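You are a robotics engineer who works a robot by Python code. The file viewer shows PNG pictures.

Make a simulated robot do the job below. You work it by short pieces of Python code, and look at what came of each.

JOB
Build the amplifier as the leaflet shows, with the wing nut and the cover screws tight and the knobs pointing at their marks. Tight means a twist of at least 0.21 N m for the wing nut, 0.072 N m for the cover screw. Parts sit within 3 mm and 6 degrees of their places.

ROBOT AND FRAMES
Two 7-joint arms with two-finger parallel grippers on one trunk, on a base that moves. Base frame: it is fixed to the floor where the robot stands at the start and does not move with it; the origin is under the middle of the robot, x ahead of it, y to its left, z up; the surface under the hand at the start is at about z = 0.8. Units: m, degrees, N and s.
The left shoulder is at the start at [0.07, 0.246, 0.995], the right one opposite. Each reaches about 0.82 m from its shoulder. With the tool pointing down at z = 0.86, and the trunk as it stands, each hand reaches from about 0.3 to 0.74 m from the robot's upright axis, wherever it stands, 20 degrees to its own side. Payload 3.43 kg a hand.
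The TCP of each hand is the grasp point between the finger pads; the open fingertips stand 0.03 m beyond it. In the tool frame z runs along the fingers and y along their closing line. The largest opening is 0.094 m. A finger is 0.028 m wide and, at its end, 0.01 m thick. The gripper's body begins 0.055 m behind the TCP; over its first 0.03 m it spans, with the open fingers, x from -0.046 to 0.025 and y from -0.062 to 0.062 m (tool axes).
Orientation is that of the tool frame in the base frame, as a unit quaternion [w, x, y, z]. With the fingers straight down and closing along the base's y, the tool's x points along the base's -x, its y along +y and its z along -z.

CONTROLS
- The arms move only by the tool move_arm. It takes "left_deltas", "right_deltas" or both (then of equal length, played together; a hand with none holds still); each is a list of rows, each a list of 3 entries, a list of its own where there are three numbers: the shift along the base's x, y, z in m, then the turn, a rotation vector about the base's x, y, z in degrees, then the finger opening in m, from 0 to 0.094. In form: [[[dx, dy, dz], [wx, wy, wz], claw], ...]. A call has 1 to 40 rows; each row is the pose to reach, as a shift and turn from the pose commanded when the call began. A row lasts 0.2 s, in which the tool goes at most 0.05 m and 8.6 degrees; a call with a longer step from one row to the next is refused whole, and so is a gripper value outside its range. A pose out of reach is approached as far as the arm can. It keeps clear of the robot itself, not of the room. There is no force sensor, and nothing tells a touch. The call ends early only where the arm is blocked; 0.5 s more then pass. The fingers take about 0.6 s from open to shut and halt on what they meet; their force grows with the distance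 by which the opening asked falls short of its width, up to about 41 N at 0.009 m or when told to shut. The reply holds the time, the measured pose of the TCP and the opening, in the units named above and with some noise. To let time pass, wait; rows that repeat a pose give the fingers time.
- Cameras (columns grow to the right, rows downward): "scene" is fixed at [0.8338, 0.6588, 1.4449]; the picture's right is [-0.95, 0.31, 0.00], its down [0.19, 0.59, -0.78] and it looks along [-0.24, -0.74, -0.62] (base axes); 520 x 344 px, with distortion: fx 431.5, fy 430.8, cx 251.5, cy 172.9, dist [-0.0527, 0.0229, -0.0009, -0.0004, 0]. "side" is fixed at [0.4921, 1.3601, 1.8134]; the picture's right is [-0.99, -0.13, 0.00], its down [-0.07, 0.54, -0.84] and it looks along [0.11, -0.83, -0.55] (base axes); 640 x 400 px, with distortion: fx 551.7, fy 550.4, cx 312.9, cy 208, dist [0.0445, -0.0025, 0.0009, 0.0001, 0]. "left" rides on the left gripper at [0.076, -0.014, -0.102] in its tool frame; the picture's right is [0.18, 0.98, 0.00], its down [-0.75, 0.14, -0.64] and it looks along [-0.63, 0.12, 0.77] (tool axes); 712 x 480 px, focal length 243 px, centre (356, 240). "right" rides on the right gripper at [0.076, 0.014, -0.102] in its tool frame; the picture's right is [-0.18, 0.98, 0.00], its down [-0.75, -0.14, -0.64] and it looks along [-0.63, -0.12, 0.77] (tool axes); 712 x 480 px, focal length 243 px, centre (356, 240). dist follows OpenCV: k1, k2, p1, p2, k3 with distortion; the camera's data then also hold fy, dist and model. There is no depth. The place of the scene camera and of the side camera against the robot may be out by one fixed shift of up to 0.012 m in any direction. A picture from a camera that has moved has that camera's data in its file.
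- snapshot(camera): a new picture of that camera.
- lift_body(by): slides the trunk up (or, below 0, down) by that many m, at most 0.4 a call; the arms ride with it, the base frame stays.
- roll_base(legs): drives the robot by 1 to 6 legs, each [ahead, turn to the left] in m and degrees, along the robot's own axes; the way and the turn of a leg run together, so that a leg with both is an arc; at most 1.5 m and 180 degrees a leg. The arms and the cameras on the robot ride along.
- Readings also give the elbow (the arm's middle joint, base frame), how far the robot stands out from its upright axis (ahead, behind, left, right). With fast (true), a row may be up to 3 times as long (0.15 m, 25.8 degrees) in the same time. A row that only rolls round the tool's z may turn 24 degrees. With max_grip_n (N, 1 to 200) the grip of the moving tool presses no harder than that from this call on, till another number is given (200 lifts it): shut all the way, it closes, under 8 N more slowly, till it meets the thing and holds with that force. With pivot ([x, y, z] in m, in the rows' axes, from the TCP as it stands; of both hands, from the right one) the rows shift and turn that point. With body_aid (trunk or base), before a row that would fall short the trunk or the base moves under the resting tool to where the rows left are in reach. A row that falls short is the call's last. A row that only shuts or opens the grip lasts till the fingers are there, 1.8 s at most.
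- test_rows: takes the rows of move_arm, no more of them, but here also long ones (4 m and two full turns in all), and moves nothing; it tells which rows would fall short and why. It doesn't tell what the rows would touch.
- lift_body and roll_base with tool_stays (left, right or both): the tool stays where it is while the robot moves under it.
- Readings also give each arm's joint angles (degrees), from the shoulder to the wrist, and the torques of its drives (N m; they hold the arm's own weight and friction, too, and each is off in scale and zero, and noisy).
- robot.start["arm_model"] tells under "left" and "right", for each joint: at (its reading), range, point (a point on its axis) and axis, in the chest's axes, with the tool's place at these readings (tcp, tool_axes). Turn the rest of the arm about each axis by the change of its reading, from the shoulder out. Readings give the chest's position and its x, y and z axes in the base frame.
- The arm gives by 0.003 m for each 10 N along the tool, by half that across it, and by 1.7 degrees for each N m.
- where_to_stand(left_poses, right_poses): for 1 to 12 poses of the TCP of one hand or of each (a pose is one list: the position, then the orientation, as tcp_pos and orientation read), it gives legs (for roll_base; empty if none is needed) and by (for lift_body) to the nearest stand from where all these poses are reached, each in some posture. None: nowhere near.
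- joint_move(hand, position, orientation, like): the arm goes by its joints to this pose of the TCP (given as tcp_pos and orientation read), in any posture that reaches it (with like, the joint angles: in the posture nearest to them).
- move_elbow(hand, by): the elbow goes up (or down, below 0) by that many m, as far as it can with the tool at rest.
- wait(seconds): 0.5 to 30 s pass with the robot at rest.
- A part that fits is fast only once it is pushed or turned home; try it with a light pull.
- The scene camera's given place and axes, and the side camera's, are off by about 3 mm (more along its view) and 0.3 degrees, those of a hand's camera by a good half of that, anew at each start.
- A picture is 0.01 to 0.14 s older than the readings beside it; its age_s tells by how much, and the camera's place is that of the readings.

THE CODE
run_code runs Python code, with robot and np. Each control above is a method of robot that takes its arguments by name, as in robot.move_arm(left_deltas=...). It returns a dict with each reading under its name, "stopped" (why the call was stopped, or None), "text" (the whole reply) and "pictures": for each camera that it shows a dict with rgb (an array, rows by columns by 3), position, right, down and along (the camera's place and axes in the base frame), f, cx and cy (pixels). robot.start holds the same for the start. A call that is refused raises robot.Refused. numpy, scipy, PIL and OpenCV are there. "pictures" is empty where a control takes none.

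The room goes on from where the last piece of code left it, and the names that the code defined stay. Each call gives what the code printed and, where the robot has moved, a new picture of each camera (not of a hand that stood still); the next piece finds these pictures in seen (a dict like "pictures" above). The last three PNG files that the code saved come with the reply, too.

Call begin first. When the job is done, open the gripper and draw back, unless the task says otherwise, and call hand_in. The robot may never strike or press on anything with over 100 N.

Request:
begin()

```text
The code runs in /workdir/runs/start0.
t: 0.0
left_tcp_pos: [0.5247, 0.2802, 1.0573]
left_orientation: [0.0, 0.0, 1.0, 0.0]
left_finger_gap: 0.0941
left_joint angles: [161.6, 4.9, -0.2, 78.5, 26.1, -99.9, 29.5]
left_joint torques: [9.64, -1.05, 0.07, -5.68, -0.04, 0.07, -0.03]
left_elbow: [0.1894, 0.2696, 1.2576]
right_tcp_pos: [0.3817, -0.1823, 0.9973]
right_orientation: [-0.001, -0.001, 1.0, 0.0]
right_finger_gap: 0.0939
right_joint angles: [169.6, 37.4, 36.3, 118.5, -8.5, -94.5, 74.1]
right_joint torques: [7.1, -2.66, 5.3, -6.44, -0.05, 0.03, -0.03]
right_elbow: [0.133, -0.4095, 1.2287]
trunk travel left (down, up): [-0.575, 0.265]
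robot x, y, heading: [0.0009, -0.0037, 0.2]
stands out: [0.582, 0.272, 0.343, 0.485]
chest position: [-0.0005, 0.0001, 0.9948]
chest axes: [[1.0, 0.0, -0.0001], [0.0, 1.0, 0.0], [0.0001, 0.0, 1.0]]
at 0 s; pictures: scene, right, left, side
```

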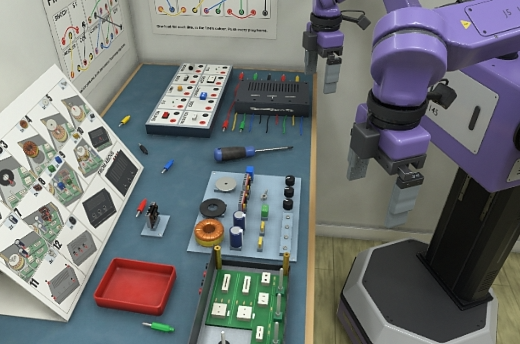

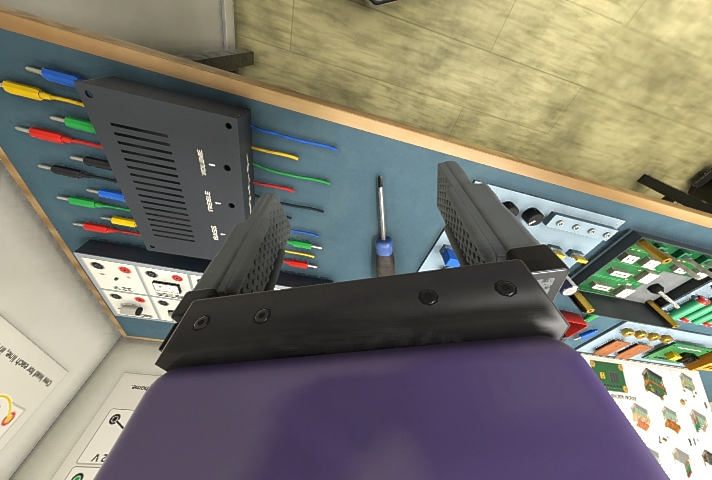

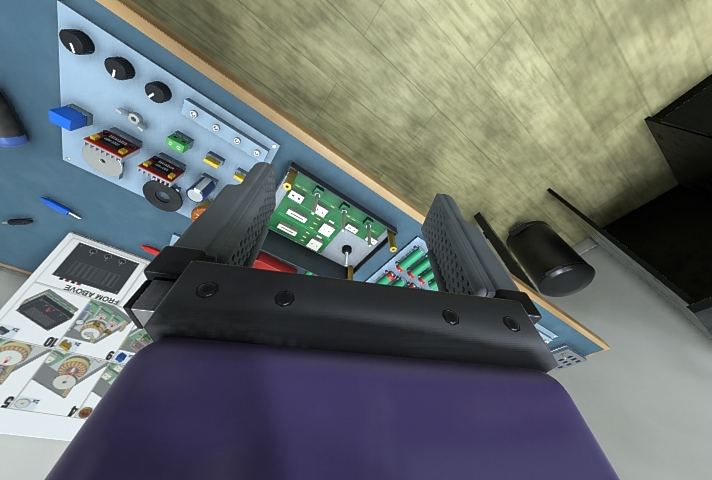

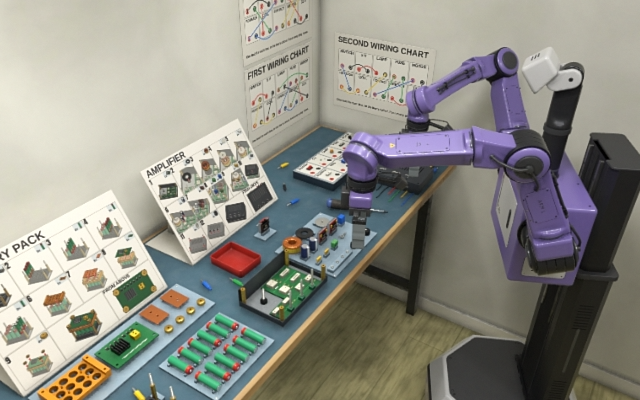

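```python
import cv2, json, os
from PIL import Image
print(os.getcwd())
print(robot.start.keys())
for k,v in robot.start.items():
    if k not in('pictures','text'): print(k,v)
for k,p in robot.start['pictures'].items():
    print(k,{a:b for a,b in p.items() if a!='rgb'})
def save(img,name,scale=1,box=None):
    im=Image.fromarray(img)
    if box: im=im.crop(box)
    if scale!=1: im=im.resize((int(im.width*scale),int(im.height*scale)),Image.BICUBIC)
    im.save(name)
save(robot.start['pictures']['scene']['rgb'],'a.png',3)
save(robot.start['pictures']['side']['rgb'],'b.png',4,(120,100,440,380))
```

```text
/workdir/runs/start0
dict_keys(['stopped', 'text', 't', 'left_tcp_pos', 'left_orientation', 'left_finger_gap', 'left_joint angles', 'left_joint torques', 'left_elbow', 'right_tcp_pos', 'right_orientation', 'right_finger_gap', 'right_joint angles', 'right_joint torques', 'right_elbow', 'trunk travel left (down, up)', 'robot x, y, heading', 'stands out', 'chest position', 'chest axes', 'pictures', 'arm_model'])
stopped None
t 0.0
left_tcp_pos [0.5247, 0.2802, 1.0573]
left_orientation [0.0, 0.0, 1.0, 0.0]
left_finger_gap 0.0941
left_joint angles [161.6, 4.9, -0.2, 78.5, 26.1, -99.9, 29.5]
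left_joint torques [9.64, -1.05, 0.07, -5.68, -0.04, 0.07, -0.03]
left_elbow [0.1894, 0.2696, 1.2576]
right_tcp_pos [0.3817, -0.1823, 0.9973]
right_orientation [-0.001, -0.001, 1.0, 0.0]
right_finger_gap 0.0939
right_joint angles [169.6, 37.4, 36.3, 118.5, -8.5, -94.5, 74.1]
right_joint torques [7.1, -2.66, 5.3, -6.44, -0.05, 0.03, -0.03]
right_elbow [0.133, -0.4095, 1.2287]
trunk travel left (down, up) [-0.575, 0.265]
robot x, y, heading [0.0009, -0.0037, 0.2]
stands out [0.582, 0.272, 0.343, 0.485]
chest position [-0.0005, 0.0001, 0.9948]
chest axes [[1.0, 0.0, -0.0001], [0.0, 1.0, 0.0], [0.0001, 0.0, 1.0]]
arm_model {'left': {'at': [161.61, 4.89, -0.25, 78.51, 26.14, -99.87, 29.53], 'range': [[-66.0, 170.0], [-23.0, 147.0], [-147.0, 147.0], [2.0, 144.0], [-164.0, 164.0], [-164.0, 164.0], [-172.0, 172.0]], 'point': [[0.0699, 0.1771, 0.0001], [0.0699, 0.2463, 0.0001], [0.0972, 0.2537, 0.0822], [0.189, 0.2711, 0.2645], [0.2987, 0.2758, 0.2809], [0.5244, 0.2806, 0.2534], [0.5245, 0.2806, 0.1984]], 'axis': [[0.0, -1.0, 0.0], [-0.949, 0.0, 0.3153], [-0.3142, -0.0852, -0.9455], [-0.0309, 0.9964, -0.0795], [-0.9924, -0.0212, 0.1209], [-0.427, -0.7536, 0.4997], [-0.0007, -0.0001, 1.0]], 'slides': [False, False, False, False, False, False, False], 'tcp': [0.5246, 0.2807, 0.0634], 'tool_axes': [[-1.0, -0.0002, -0.0007], [-0.0002, 1.0, 0.0001], [0.0007, 0.0001, -1.0]]}, 'right': {'at': [169.6, 37.42, 36.26, 118.54, -8.45, -94.52, 74.07], 'range': [[-66.0, 170.0], [-23.0, 147.0], [-147.0, 147.0], [2.0, 144.0], [-164.0, 164.0], [-164.0, 164.0], [-172.0, 172.0]], 'point': [[0.0699, -0.1771, 0.0001], [0.0699, -0.2463, 0.0001], [0.0823, -0.299, 0.0679], [0.1368, -0.4083, 0.2324], [0.226, -0.3422, 0.2354], [0.3819, -0.1823, 0.192], [0.3819, -0.1823, 0.137]], 'axis': [[0.0, -1.0, 0.0],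 [0.9836, 0.0, -0.1804], [0.1433, -0.6076, 0.7812], [-0.4934, 0.6404, 0.5886], [0.6852, 0.703, -0.1904], [0.8335, -0.2363, -0.4994], [0.001, 0.0, -1.0]], 'slides': [False, False, False, False, False, False, False], 'tcp': [0.3821, -0.1823, 0.002], 'tool_axes': [[-1.0, -0.0015, -0.001], [-0.0015, 1.0, 0.0], [0.001, 0.0, -1.0]]}}
scene {'position': array([0.8338, 0.6588, 1.4449]), 'right': array([-0.9504,  0.311 ,  0.    ]), 'down': array([ 0.1941,  0.593 , -0.7815]), 'along': array([-0.2431, -0.7427, -0.6239]), 'f': 431.5, 'cx': 251.5, 'cy': 172.9, 'fy': 430.8, 'dist': array([-0.0527,  0.0229, -0.0009, -0.0004,  0.    ]), 'model': 'radial', 'age_s': 0.051}
right {'position': array([ 0.3066, -0.1688,  1.1002]), 'right': array([ 1.827e-01,  9.832e-01, -2.000e-04]), 'down': array([ 0.753 , -0.1399,  0.6429]), 'along': array([ 0.6321, -0.1176, -0.766 ]), 'f': 242.6, 'cx': 356.0, 'cy': 240.0, 'age_s': 0.036}
left {'position': array([0.4487, 0.266 , 1.161 ]), 'right': array([-1.844e-01,  9.829e-01, -1.000e-04]), 'down': array([0.7532, 0.1414, 0.6425]), 'along': array([ 0.6315,  0.1184, -0.7664]), 'f': 242.6, 'cx': 356.0, 'cy': 240.0, 'age_s': 0.043}
side {'position': array([0.4921, 1.3601, 1.8134]), 'right': array([-0.9917, -0.1288,  0.    ]), 'down': array([-0.0705,  0.5429, -0.8368]), 'along': array([ 0.1078, -0.8298, -0.5475]), 'f': 551.7, 'cx': 312.9, 'cy': 208.0, 'fy': 550.4, 'dist': array([ 0.0445, -0.0025,  0.0009,  0.0001,  0.    ]), 'model': 'radial', 'age_s': 0.02}
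at 0 s; pictures: a.png, b.png
```

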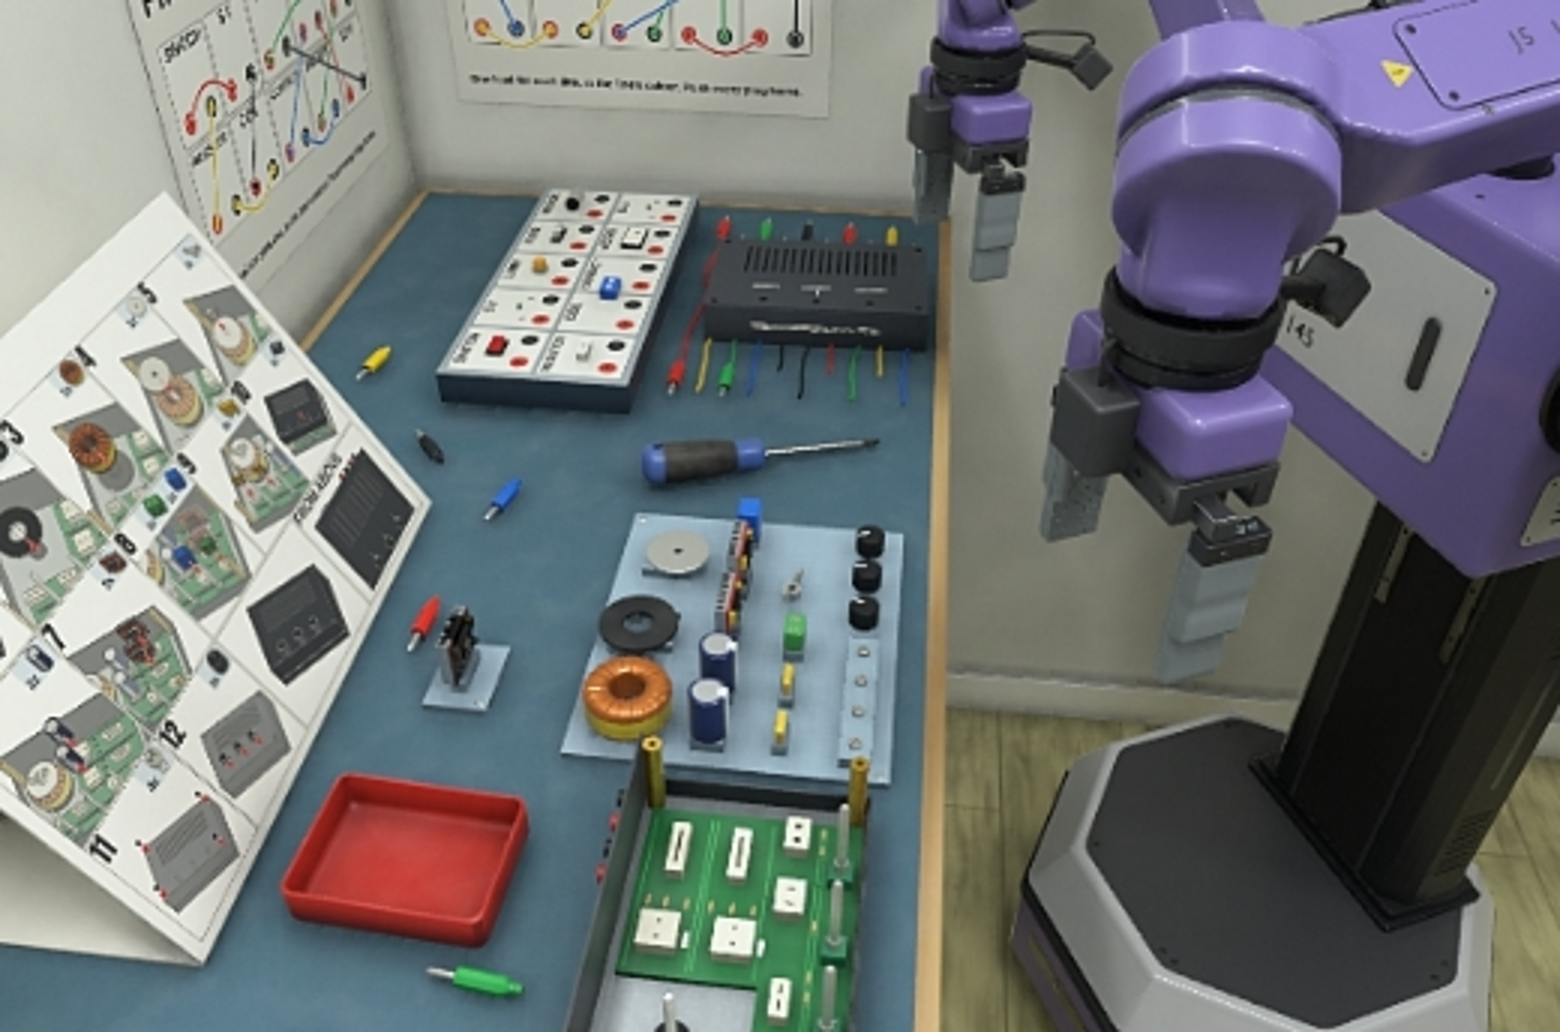

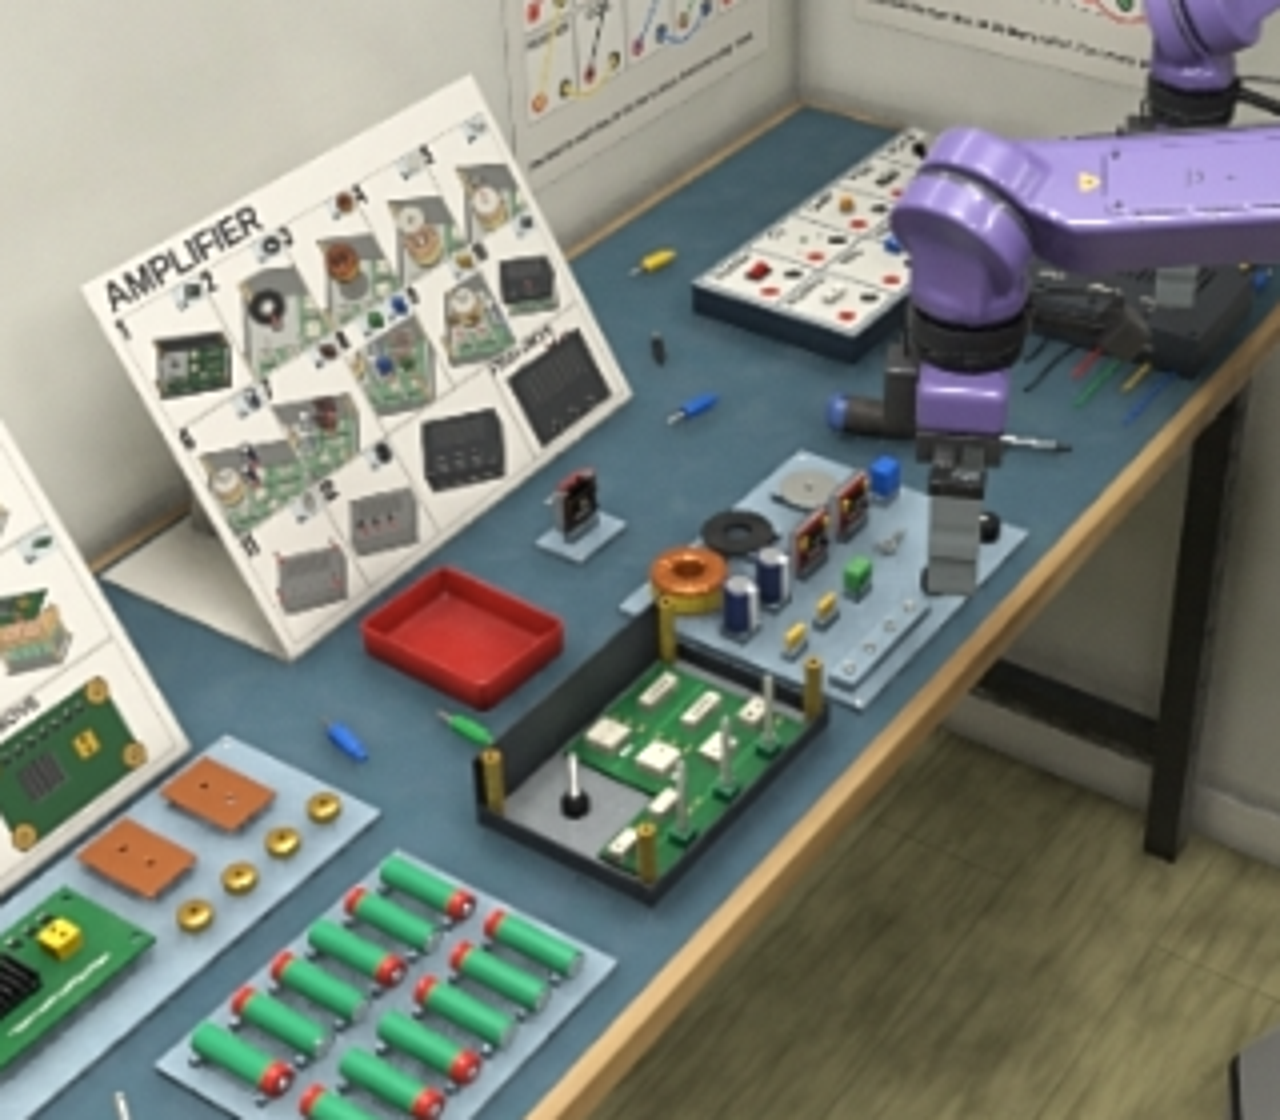

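```python
from scipy.spatial.transform import Rotation as Rot
import time, pickle
np.set_printoptions(precision=4,suppress=True,linewidth=150)
def Kd(p):
    K=np.array([[p['f'],0,p['cx']],[0,p.get('fy',p['f']),p['cy']],[0,0,1.]])
    return K,np.array(p.get('dist',np.zeros(5)),float)
def Rc(p): return np.array([p['right'],p['down'],p['along']],float).T
def ray(p,uv):
    K,d=Kd(p)
    n=cv2.undistortPoints(np.array([[uv]],float),K,d)[0,0]
    v=Rc(p)@np.array([n[0],n[1],1]); return np.array(p['position'],float),v/np.linalg.norm(v)
def onz(p,uv,z):
    o,v=ray(p,uv); return o+v*(z-o[2])/v[2]
def proj(p,X):
    X=np.atleast_2d(np.array(X,float)); K,d=Kd(p)
    Xc=(X-p['position'])@Rc(p)
    return cv2.projectPoints(Xc,np.zeros(3),np.zeros(3),K,d)[0].reshape(-1,2)
def tri(obs):
    A=np.zeros((3,3));b=np.zeros(3)
    for p,uv in obs:
        o,v=ray(p,uv);M=np.eye(3)-np.outer(v,v);A+=M;b+=M@o
    X=np.linalg.solve(A,b)
    return X,[np.round(proj(p,X)[0]-uv,1).tolist() for p,uv in obs]
S=robot.start['pictures']
for n,a,b in [('leaf BL',(203/3,963/3),(120+288/4,100+660/4)),('leaf BR',(431/3,500/3),(120+632/4,100+396/4)),('leaf TR',(163/3,192/3),(120+470/4,100+76/4)),('post',(653/3,743/3),(120+667/4,100+601/4)),('post2',(860/3,763/3),(120+814/4,100+662/4)),('corner',(424/3,190/3),(120+803/4,100+105/4)),('mat',(637/3,514/3),(120+801/4,100+452/4)),('mat',(889/3,782/3),(120+860/4,100+708/4)),('tip',(878/3,441/3),(120+1070/4,100+447/4))]:
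    print(n,tri([(S['scene'],a),(S['side'],b)]))
print(onz(S['scene'],(316,100),.8),onz(S['scene'],(313,340),.8))
```

```text
leaf BL (array([0.9973, 0.1821, 0.8099]), [[1.9, -1.6], [-1.3, 0.5]])
leaf BR (array([ 0.8247, -0.2448,  0.7796]), [[0.1, -0.8], [-0.2, 0.5]])
leaf TR (array([ 0.976 , -0.3498,  1.0313]), [[0.4, 0.6], [-0.1, -0.4]])
post (array([0.7272, 0.1406, 0.856 ]), [[0.7, -1.7], [-0.8, 0.9]])
post2 (array([0.6158, 0.1958, 0.8575]), [[0.5, -1.4], [-0.6, 0.8]])
corner (array([ 0.754 , -0.9325,  0.7509]), [[0.1, 0.3], [-0.0, -0.2]])
mat (array([ 0.666 , -0.1621,  0.7884]), [[0.2, -1.0], [-0.3, 0.7]])
mat (array([0.5847, 0.1745, 0.8031]), [[0.3, -0.9], [-0.4, 0.5]])
tip (array([ 0.4437, -0.1867,  0.7963]), [[0.1, -0.9], [-0.2, 0.7]])
[ 0.2846 -0.3868  0.8   ] [0.6231 0.3359 0.8   ]
at 0 s; pictures: none, as the robot has not moved
```

```python
for c,pts in [('left',[(138,0),(609,349)]),('right',[(0,30),(712,218)])]:
    a,b=[onz(S[c],q,.8) for q in pts]
    print(c,a,b,np.degrees(np.arctan2(*(b-a)[[1,0]])))
save(S['left']['rgb'],'a.png',3,(0,0,460,330))
save(S['right']['rgb'],'b.png',3,(0,30,460,330))
```

```text
left [0.4621 0.033  0.8   ] [1.0362 1.1779 0.8   ] 63.368623994844114
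right [ 0.2413 -0.4956  0.8   ] [0.6095 0.3183 0.8   ] 65.65626755573044
at 0 s; pictures: a.png, b.png
```

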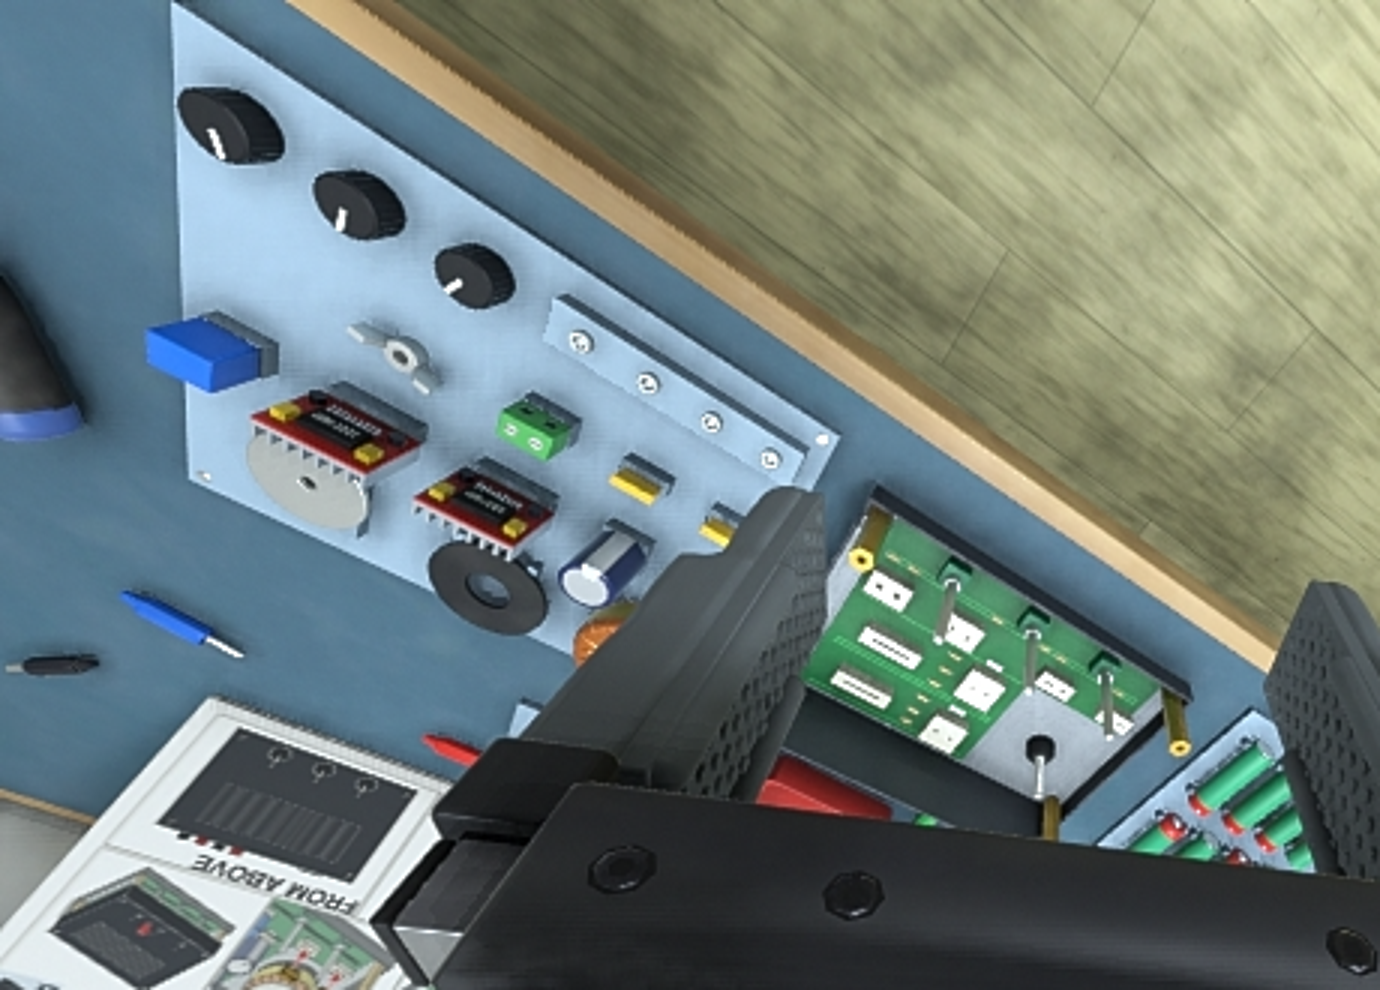

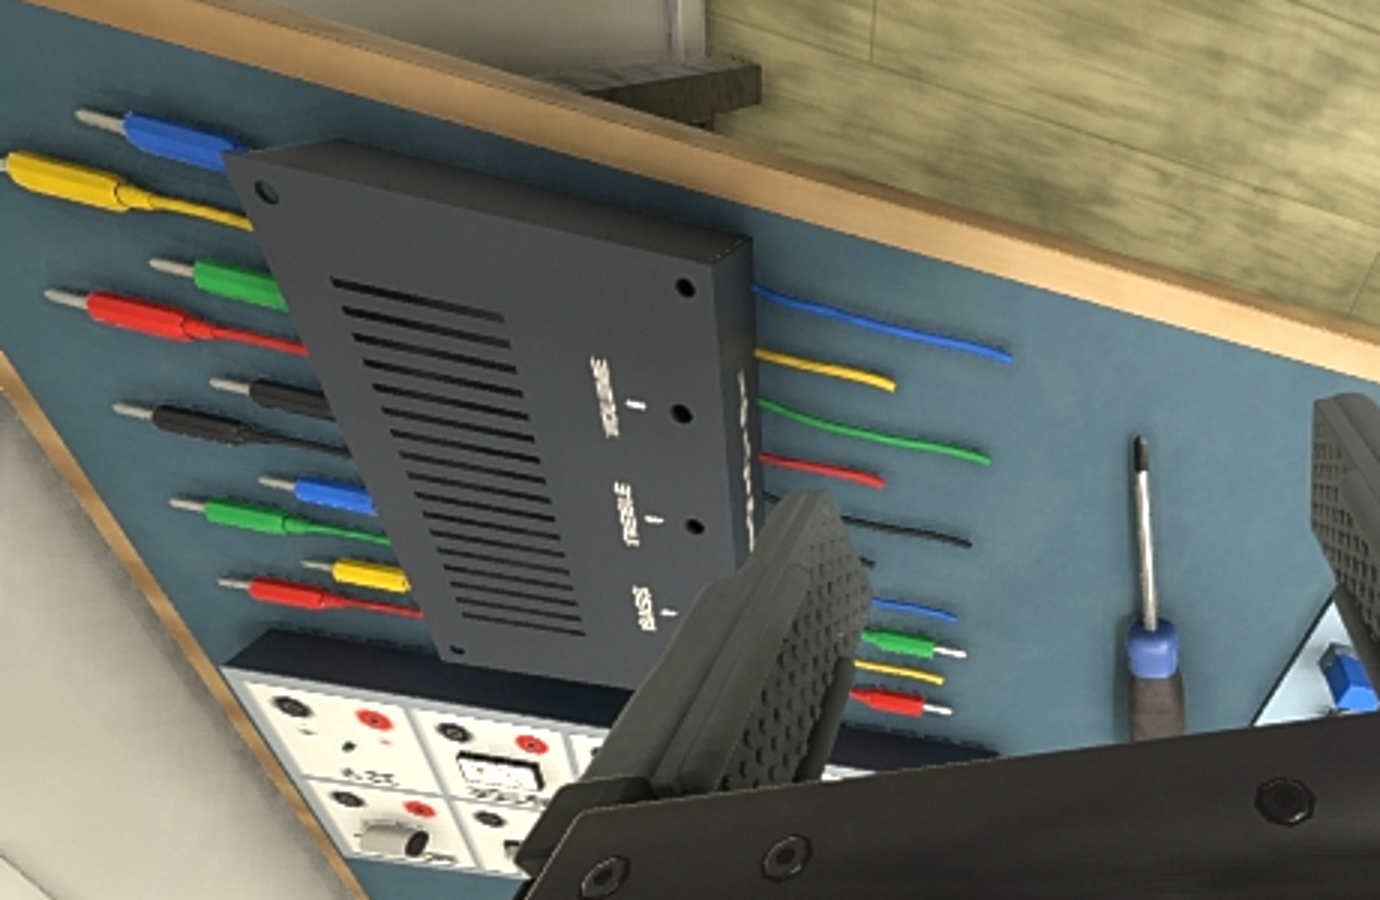

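```python
r=robot.roll_base(legs=[[0,61],[0.42,0],[0,-86]])
print(r['text'])
```

```text
t: 9.1
left_tcp_pos: [0.7899, 0.3993, 1.0582]
left_orientation: [0.0, 0.214, 0.977, 0.0]
left_finger_gap: 0.0941
left_joint angles: [161.7, 4.9, -0.3, 78.7, 26.1, -99.8, 29.5]
left_joint torques: [10.05, -0.71, -0.13, -6.03, 0.02, 0.11, 0.01]
left_elbow: [0.4808, 0.5319, 1.2608]
right_tcp_pos: [0.4672, 0.0393, 0.9981]
right_orientation: [0.001, 0.215, 0.977, 0.0]
right_finger_gap: 0.0939
right_joint angles: [169.6, 37.3, 36.2, 118.4, -8.4, -94.5, 73.9]
right_joint torques: [7.13, -2.28, 5.3, -6.57, -0.07, 0.01, 0.0]
right_elbow: [0.148, -0.0643, 1.2297]
trunk travel left (down, up): [-0.575, 0.265]
robot x, y, heading: [0.1974, 0.364, -25.1]
stands out: [0.581, 0.272, 0.343, 0.484]
chest position: [0.1957, 0.3642, 0.9953]
chest axes: [[0.9074, -0.4203, -0.0001], [0.4203, 0.9074, -0.0003], [0.0002, 0.0002, 1.0]]
at 9 s; pictures: scene, right, left, side
```

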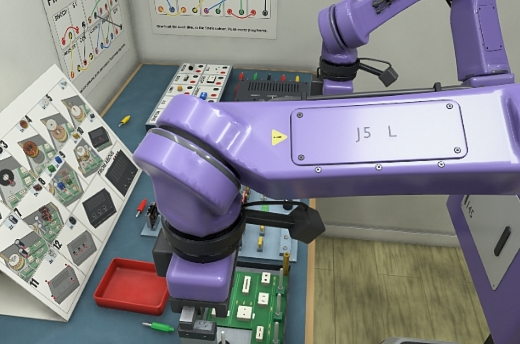

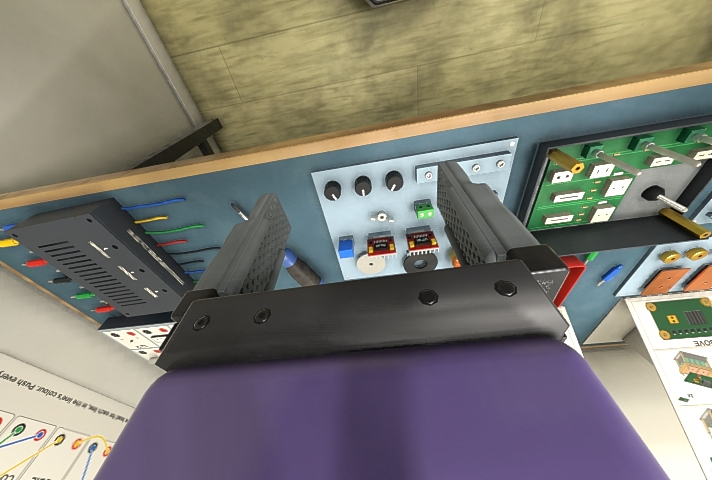

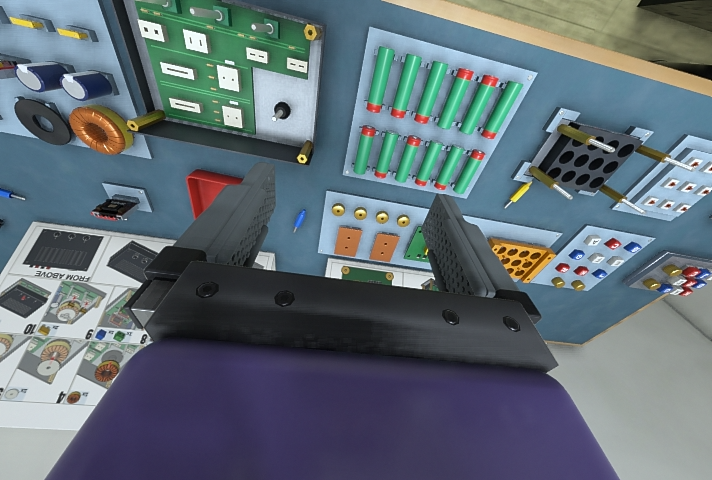

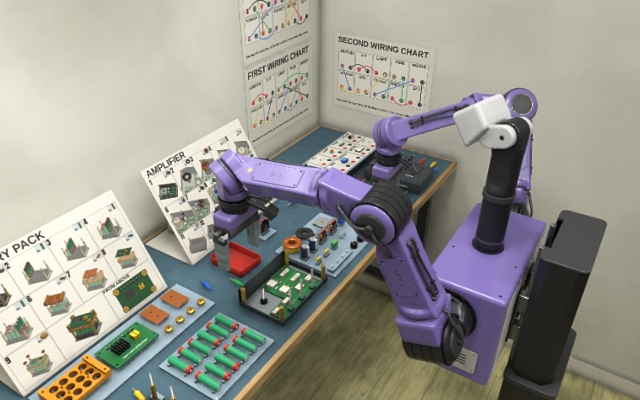

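```python
W=Rot.from_euler('z',-25,degrees=True).as_matrix()   # bench axes in base frame
def toW(p):
    q=dict(p)
    for k in('position','right','down','along'): q[k]=W.T@np.array(p[k],float)
    return q
def q2R(q): return Rot.from_quat([q[1],q[2],q[3],q[0]]).as_matrix()
def R2q(R):
    q=Rot.from_matrix(R).as_quat(); return [float(q[3]),float(q[0]),float(q[1]),float(q[2])]
def Rz(a): return Rot.from_euler('z',a,degrees=True).as_matrix()
def Ry(a): return Rot.from_euler('y',a,degrees=True).as_matrix()
def Rx(a): return Rot.from_euler('x',a,degrees=True).as_matrix()
D0=np.diag([-1.,1,-1])
def RD(yaw=0,tilt=0,roll=0): return Rz(yaw)@Ry(-tilt)@D0@Rz(roll)
def rv(R): return Rot.from_matrix(R).as_rotvec(degrees=True)
def vr(v): return Rot.from_rotvec(v,degrees=True).as_matrix()
st=r
def pose(h,s=None):
    s=s or st
    return W.T@np.array(s[h+'_tcp_pos']),W.T@q2R(s[h+'_orientation'])
cmd={}
def sync(h):
    p,R=pose(h); cmd[h]=[p,R,cmd[h][2] if h in cmd else 0.094]
sync('left');sync('right')
def rows_for(h,wps,step=0.03,astep=7.5):
    p0,R0,g0=cmd[h]; rows=[]; p,R,g=p0,R0,g0
    for (p1,R1,g1) in wps:
        p1=p if p1 is None else np.array(p1,float); R1=R if R1 is None else R1; g1=g if g1 is None else g1
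        w=rv(R1@R.T)
        n=int(max(1,np.ceil(np.linalg.norm(p1-p)/step-1e-6),np.ceil(np.linalg.norm(w)/astep-1e-6)))
        for i in range(1,n+1):
            t=i/n; rows.append((p+(p1-p)*t,vr(w*t)@R,g1))
        p,R,g=p1,R1,g1
    return rows
def enc(h,rows):
    p0,R0,_=cmd[h]
    return [[(W@(p-p0)).tolist(),(W@rv(R@R0.T)).tolist(),float(g)] for p,R,g in rows]
def play(rl,**kw):
    global st
    n=max(len(v) for v in rl.values())
    rl={h:v+[v[-1]]*(n-len(v)) for h,v in rl.items()}
    i=0
    while i<n:
        j=i
        while j<n and j-i<40 and all(np.linalg.norm(rv(v[j][1]@cmd[h][1].T))<170 for h,v in rl.items()): j+=1
        st=robot.move_arm(**{h+'_deltas':enc(h,v[i:j]) for h,v in rl.items()},**kw)
        for h,v in rl.items(): cmd[h]=list(v[j-1])
        if st['stopped']:
            print('STOPPED',st['stopped'])
            for h in rl: sync(h)
            return False
        i=j
    return True
def path(h,wps,step=0.03,astep=7.5,hold=0,**kw):
    rows=rows_for(h,wps,step,astep); rows+=[rows[-1]]*hold
    return play({h:rows},**kw)
def go(h,p=None,R=None,g=None,**kw): return path(h,[(p,R,g)],**kw)
def test(h,wps):
    rows=rows_for(h,wps,0.2,60)
    return robot.test_rows(**{h+'_deltas':enc(h,rows)})['text']
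def show(h):
    p,R=pose(h)
    print(h,'t',st['t'],'p',p,'err mm',np.round((p-cmd[h][0])*1000,1),'rot err',np.round(rv(R@cmd[h][1].T),2),'gap',st[h+'_finger_gap'],'q',st[h+'_joint angles'],'tau',st[h+'_joint torques'])
PIC={}
def snap(c,name=None):
    global st
    s=robot.snapshot(camera=c)
    p=toW(s['pictures'][c])
    if 'left_tcp_pos' in s:
        st=s
        if c in('left','right'): p['tcp'],p['R']=pose(c); p['gap']=s[c+'_finger_gap']
    if name: PIC[name]=p
    return p
SW={k:toW(v) for k,v in S.items()}
print(onz(SW['scene'],(203/3,963/3),.79),onz(SW['scene'],(431/3,500/3),.79),W.T@np.array([0.976,-0.3498,1.0313]))
show('left');show('right')
s=robot.snapshot(camera='left');print(s.keys())
```

```text
[0.8399 0.5785 0.79  ] [0.8444 0.1426 0.79  ] [1.0324 0.0954 1.0313]
left t 9.1 p [0.5471 0.6957 1.0582] err mm [0. 0. 0.] rot err [0. 0. 0.] gap 0.0941 q [161.7, 4.9, -0.3, 78.7, 26.1, -99.8, 29.5] tau [10.05, -0.71, -0.13, -6.03, 0.02, 0.11, 0.01]
right t 9.1 p [0.4068 0.2331 0.9981] err mm [0. 0. 0.] rot err [0. 0. 0.] gap 0.0939 q [169.6, 37.3, 36.2, 118.4, -8.4, -94.5, 73.9] tau [7.13, -2.28, 5.3, -6.57, -0.07, 0.01, 0.0]
dict_keys(['stopped', 'text', 'taken', 'pictures'])
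at 9 s; pictures: none, as the robot has not moved
```

```python
def snap(c,name=None):
    p=toW(robot.snapshot(camera=c)['pictures'][c])
    if c in('left','right'): p['tcp'],p['R']=pose(c); p['gap']=st[c+'_finger_gap']; p['cmd']=list(cmd[c])
    if name: PIC[name]=p
    return p
o,v=ray(SW['scene'],(163/3,192/3)); TR=o+v*(0.143-o[1])/v[1]; print(TR)
o,v=ray(SW['side'],(120+84/4,100+288/4)); TL=o+v*(0.578-o[1])/v[1]; print(TL)
def ortho(p,O,ex,ey,w,h,s,interp=cv2.INTER_CUBIC):
    xs,ys=np.meshgrid(np.arange(int(w*s))/s,np.arange(int(h*s))/s)
    X=np.array(O)+xs[...,None]*np.array(ex)+ys[...,None]*np.array(ey)
    Xc=(X-p['position'])@Rc(p)
    x=Xc[...,0]/Xc[...,2];y=Xc[...,1]/Xc[...,2]
    if 'dist' in p:
        k1,k2,p1,p2,k3=p['dist'];r2=x*x+y*y;k=1+k1*r2+k2*r2*r2
        x,y=x*k+2*p1*x*y+p2*(r2+2*x*x),y*k+p1*(r2+2*y*y)+2*p2*x*y
    mx=(p['f']*x+p['cx']).astype('f4');my=(p.get('fy',p['f'])*y+p['cy']).astype('f4')
    mx[Xc[...,2]<=0]=-10
    return cv2.remap(p['rgb'],mx,my,interp)
wp=[([0.62,0.56,1.08],RD(0,25),None),([0.78,0.46,1.02],RD(0,50),None)]
print(test('left',wp))
```

```text
[1.0019 0.143  1.0557]
[0.9745 0.578  1.0679]
every row is in reach
at 9 s; pictures: scene, side
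```

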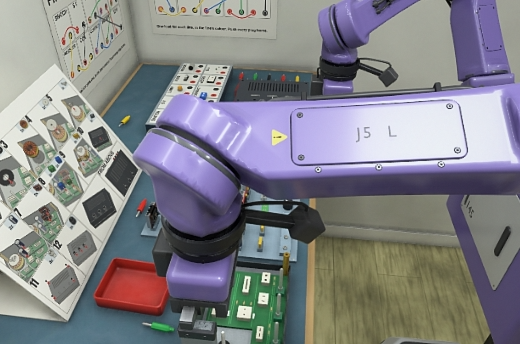

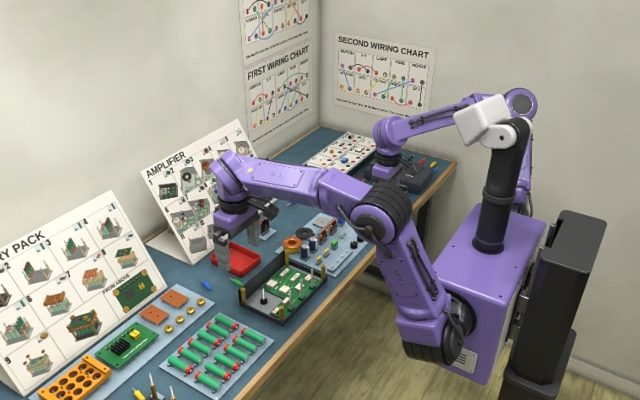

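```python
path('left',wp,step=0.04); show('left')
p=snap('left','leaf0')
LO=np.array([0.99,0.59,1.06]); LEX=np.array([0,-1.,0]); LEY=np.array([0.842-0.99,0,0.79-1.06]); print(np.linalg.norm(LEY)); LEY/=np.linalg.norm(LEY)
save(ortho(p,LO,LEX,LEY,0.47,0.33,3200),'a.png')
```

```text
left t 11.5 p [0.7796 0.4605 1.0202] err mm [-0.4  0.5  0.2] rot err [ 0.14  0.26 -0.01] gap 0.0941 q [132.0, -17.2, 9.9, 47.1, -9.1, -43.1, 43.1] tau [13.43, 4.0, -1.52, -6.55, -0.33, 0.69, 0.09]
0.3079025819963191
at 11 s; pictures: scene, left, side, a.png
```

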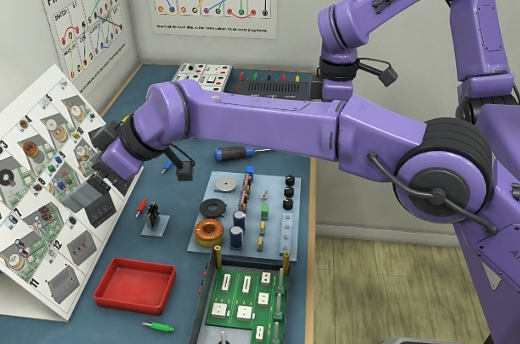

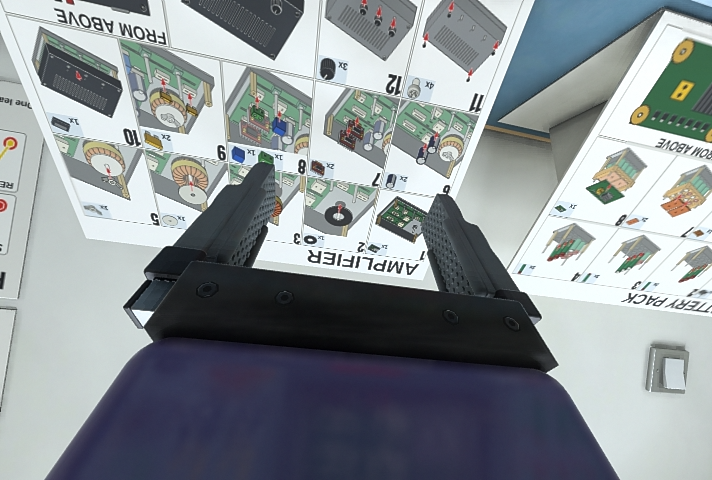

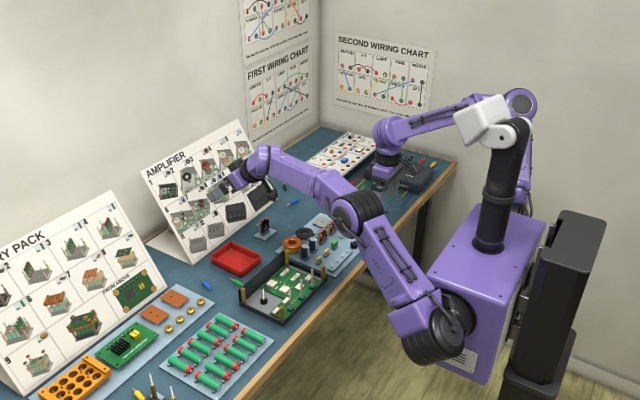

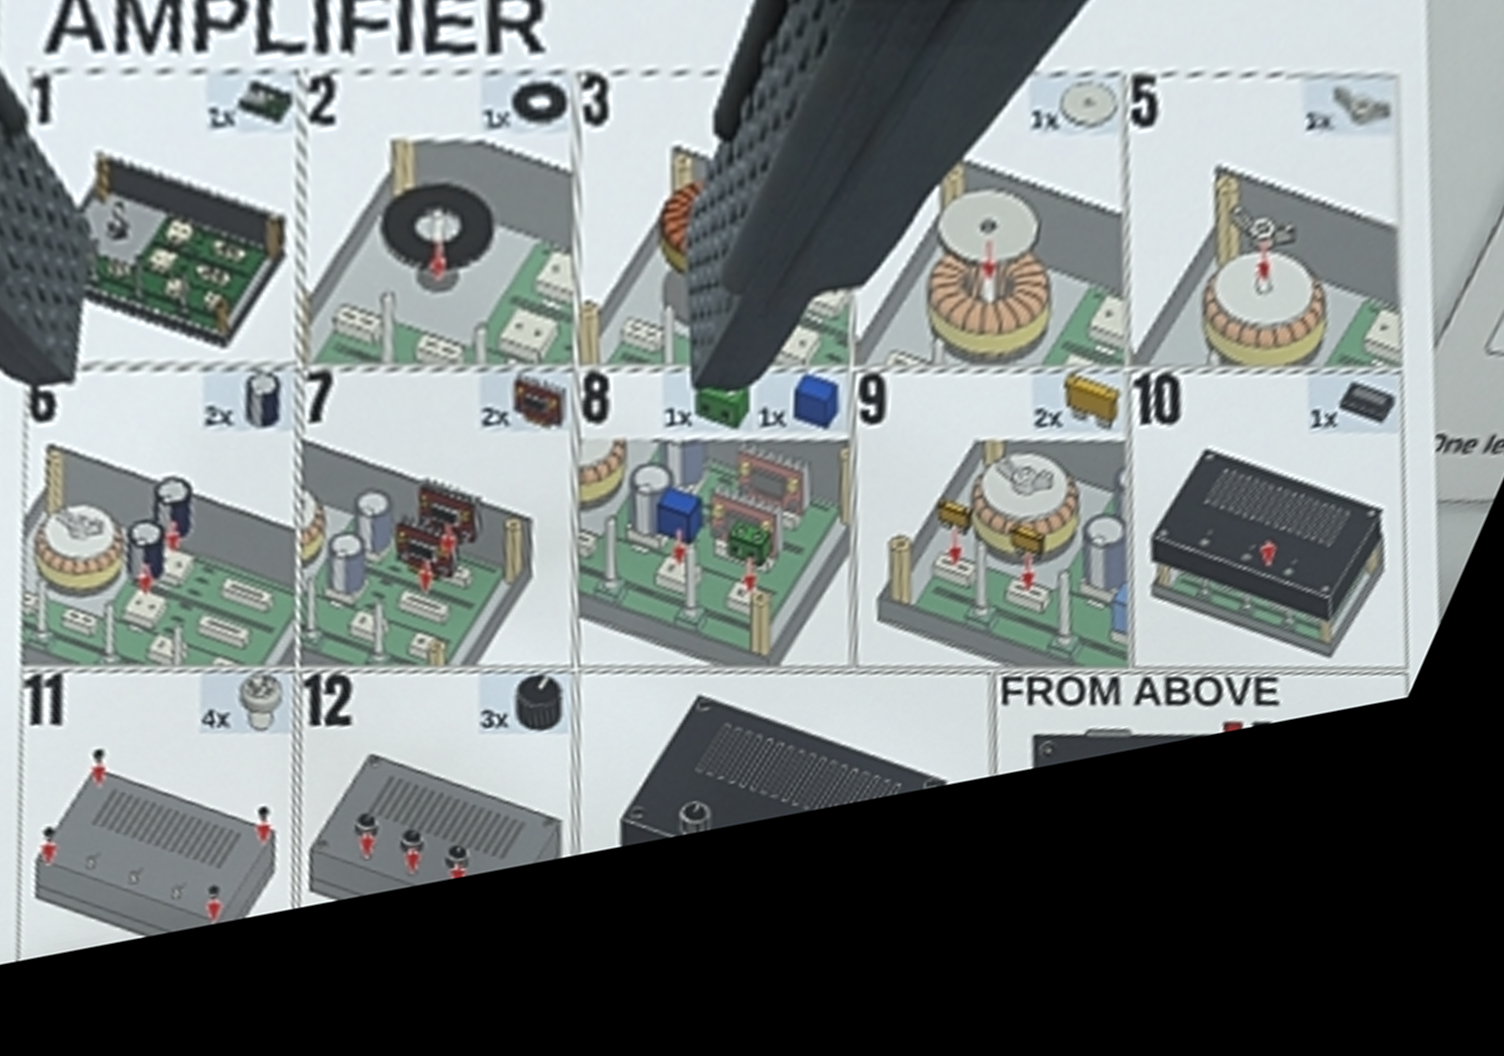

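```python
CAMT={}
for h in('left','right'):
    p0=S[h]; P=np.array(robot.start[h+'_tcp_pos']); R=q2R(robot.start[h+'_orientation'])
    CAMT[h]=(R.T@(p0['position']-P),R.T@Rc(p0)); print(CAMT[h])
def lookpose(h,X,R,dist,uv=(356,90)):
    d=np.array([(uv[0]-356)/242.6,(uv[1]-240)/242.6,1]);d/=np.linalg.norm(d)
    t,C=CAMT[h]
    return np.array(X)-R@C@d*dist-R@t
def leafpt(x,y): return LO+LEX*x/3200+LEY*y/3200
LN=np.array([-0.877,0,0.481])
outs=[]
for i,(x,y) in enumerate([(300,540),(850,540)]):
    R=RD(0,50); P=lookpose('left',leafpt(x,y),R,0.19,(356,95))
    print(P,(P-LO)@LN,test('left',[(P,R,None)]))
```

```text
(array([ 0.076 , -0.0142, -0.1037]), array([[ 0.1844, -0.7532, -0.6315],
       [ 0.9829,  0.1414,  0.1184],
       [ 0.0001, -0.6425,  0.7664]]))
(array([ 0.0753,  0.0137, -0.1027]), array([[-0.1847, -0.7514, -0.6334],
       [ 0.9828, -0.1414, -0.1189],
       [-0.0002, -0.6444,  0.7647]]))
[0.8744 0.5049 1.0015] 0.07322045282098125 left hand would fall short: row 1 (row 1: the arm is stretched; short by 0.057 m and 0.0 degrees; no clear posture reaches the last pose from here; it does with the base 0.1 m ahead and 0.0 to the left; with body_aid the robot looks for a place from which the rows are in reach)
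[0.8744 0.333  1.0015] 0.07322045282098125 left hand would fall short: row 1 (row 1: the arm is stretched; short by 0.12 m and 0.0 degrees; no clear posture reaches the last pose from here; it does with the base 0.2 m ahead and 0.0 to the left and the trunk moved by 0.15; with body_aid the robot looks for a place from which the rows are in reach)
at 11 s; pictures: scene, side
```

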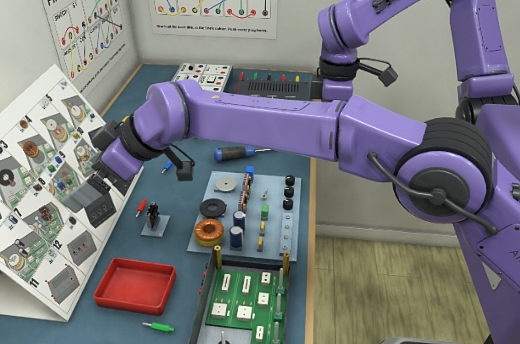

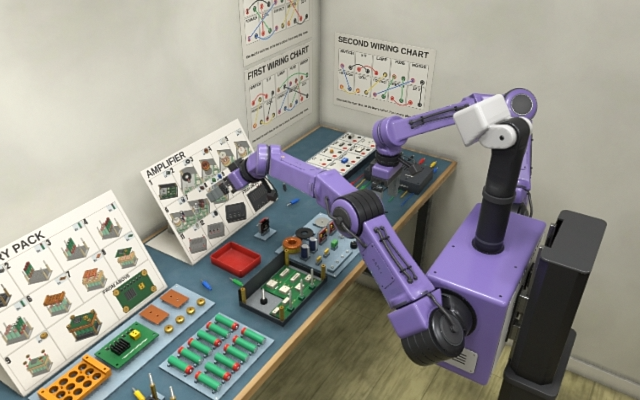

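```python
for h,(x,y),yaw in [('left',(300,540),-10),('left',(650,540),-15),('right',(850,540),10),('right',(1200,820),0)]:
  for tilt in (70,80):
    R=RD(yaw,tilt); P=lookpose(h,leafpt(x,y),R,0.19,(356,80))
    print(h,tilt,P,(P-LO)@LN,P+R@CAMT[h][0],test(h,[(P,R,None)])[:150])
```

```text
left 70 [0.8503 0.5169 0.9925] 0.08999512856841675 [0.7263 0.5244 0.9565] every row is in reach
left 80 [0.8375 0.5192 0.9806] 0.09554965200955495 [0.7215 0.5252 0.9238] every row is in reach
left 70 [0.8524 0.4126 0.9925] 0.08821799402103433 [0.7295 0.4308 0.9565] every row is in reach
left 80 [0.8398 0.416  0.9806] 0.09355665419503875 [0.7247 0.4321 0.9238] every row is in reach
right 70 [0.849  0.3041 0.9916] 0.09076526699711744 [0.7262 0.2963 0.956 ] every row is in reach
right 80 [0.8363 0.3018 0.9796] 0.09608087636454832 [0.7214 0.2954 0.9233] every row is in reach
right 70 [0.8043 0.2054 0.9149] 0.09303726275499204 [0.682  0.2191 0.8793] every row is in reach
right 80 [0.7915 0.2054 0.9028] 0.09852437860561906 [0.6772 0.2191 0.8465] every row is in reach
at 11 s; pictures: scene, side
```

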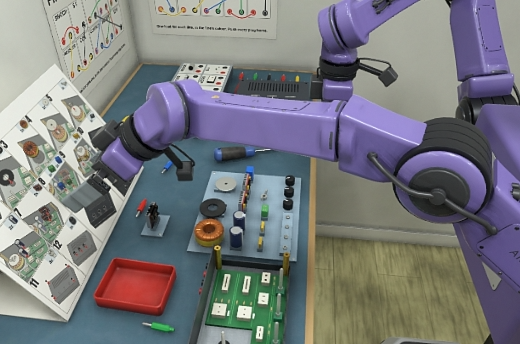

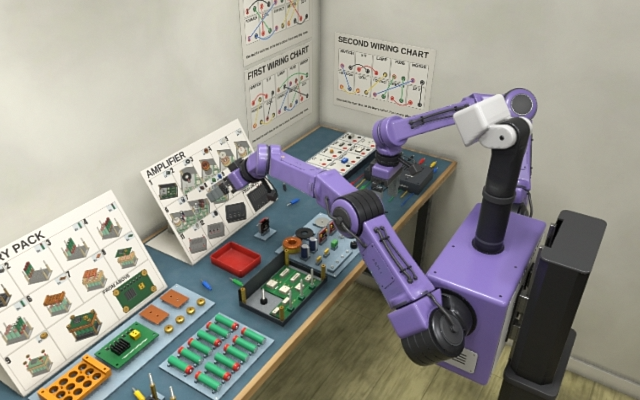

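```python
for i,((x,y),yaw) in enumerate([((230,540),-10),((650,540),-15)]):
    R=RD(yaw,72); P=lookpose('left',leafpt(x,y),R,0.175,(356,80))
    ok=go('left',P,R); show('left')
    p=snap('left','leaf%d'%(i+1))
    save(ortho(p,leafpt(x-330,y-330),LEX,LEY,0.22,0.17,6500),'ab'[i]+'.png')
```

```text
left t 14.0 p [0.8634 0.5343 0.9876] err mm [ 1.2 -2.7  0.3] rot err [-0.03 -0.08  0.  ] gap 0.0941 q [118.0, -5.7, 9.8, 43.1, -24.7, -3.6, 20.6] tau [14.67, 1.39, 0.53, -6.61, 0.08, 0.99, 0.11]
left t 15.6 p [0.8633 0.4263 0.9883] err mm [-0.6 16.5  1. ] rot err [0.01 0.03 1.03] gap 0.0941 q [101.7, -16.3, 14.2, 12.3, -20.2, -20.5, 20.7] tau [15.22, 1.34, -0.35, -6.45, 0.07, 0.95, -0.05]
at 16 s; pictures: scene, left, side, a.png, b.png
```

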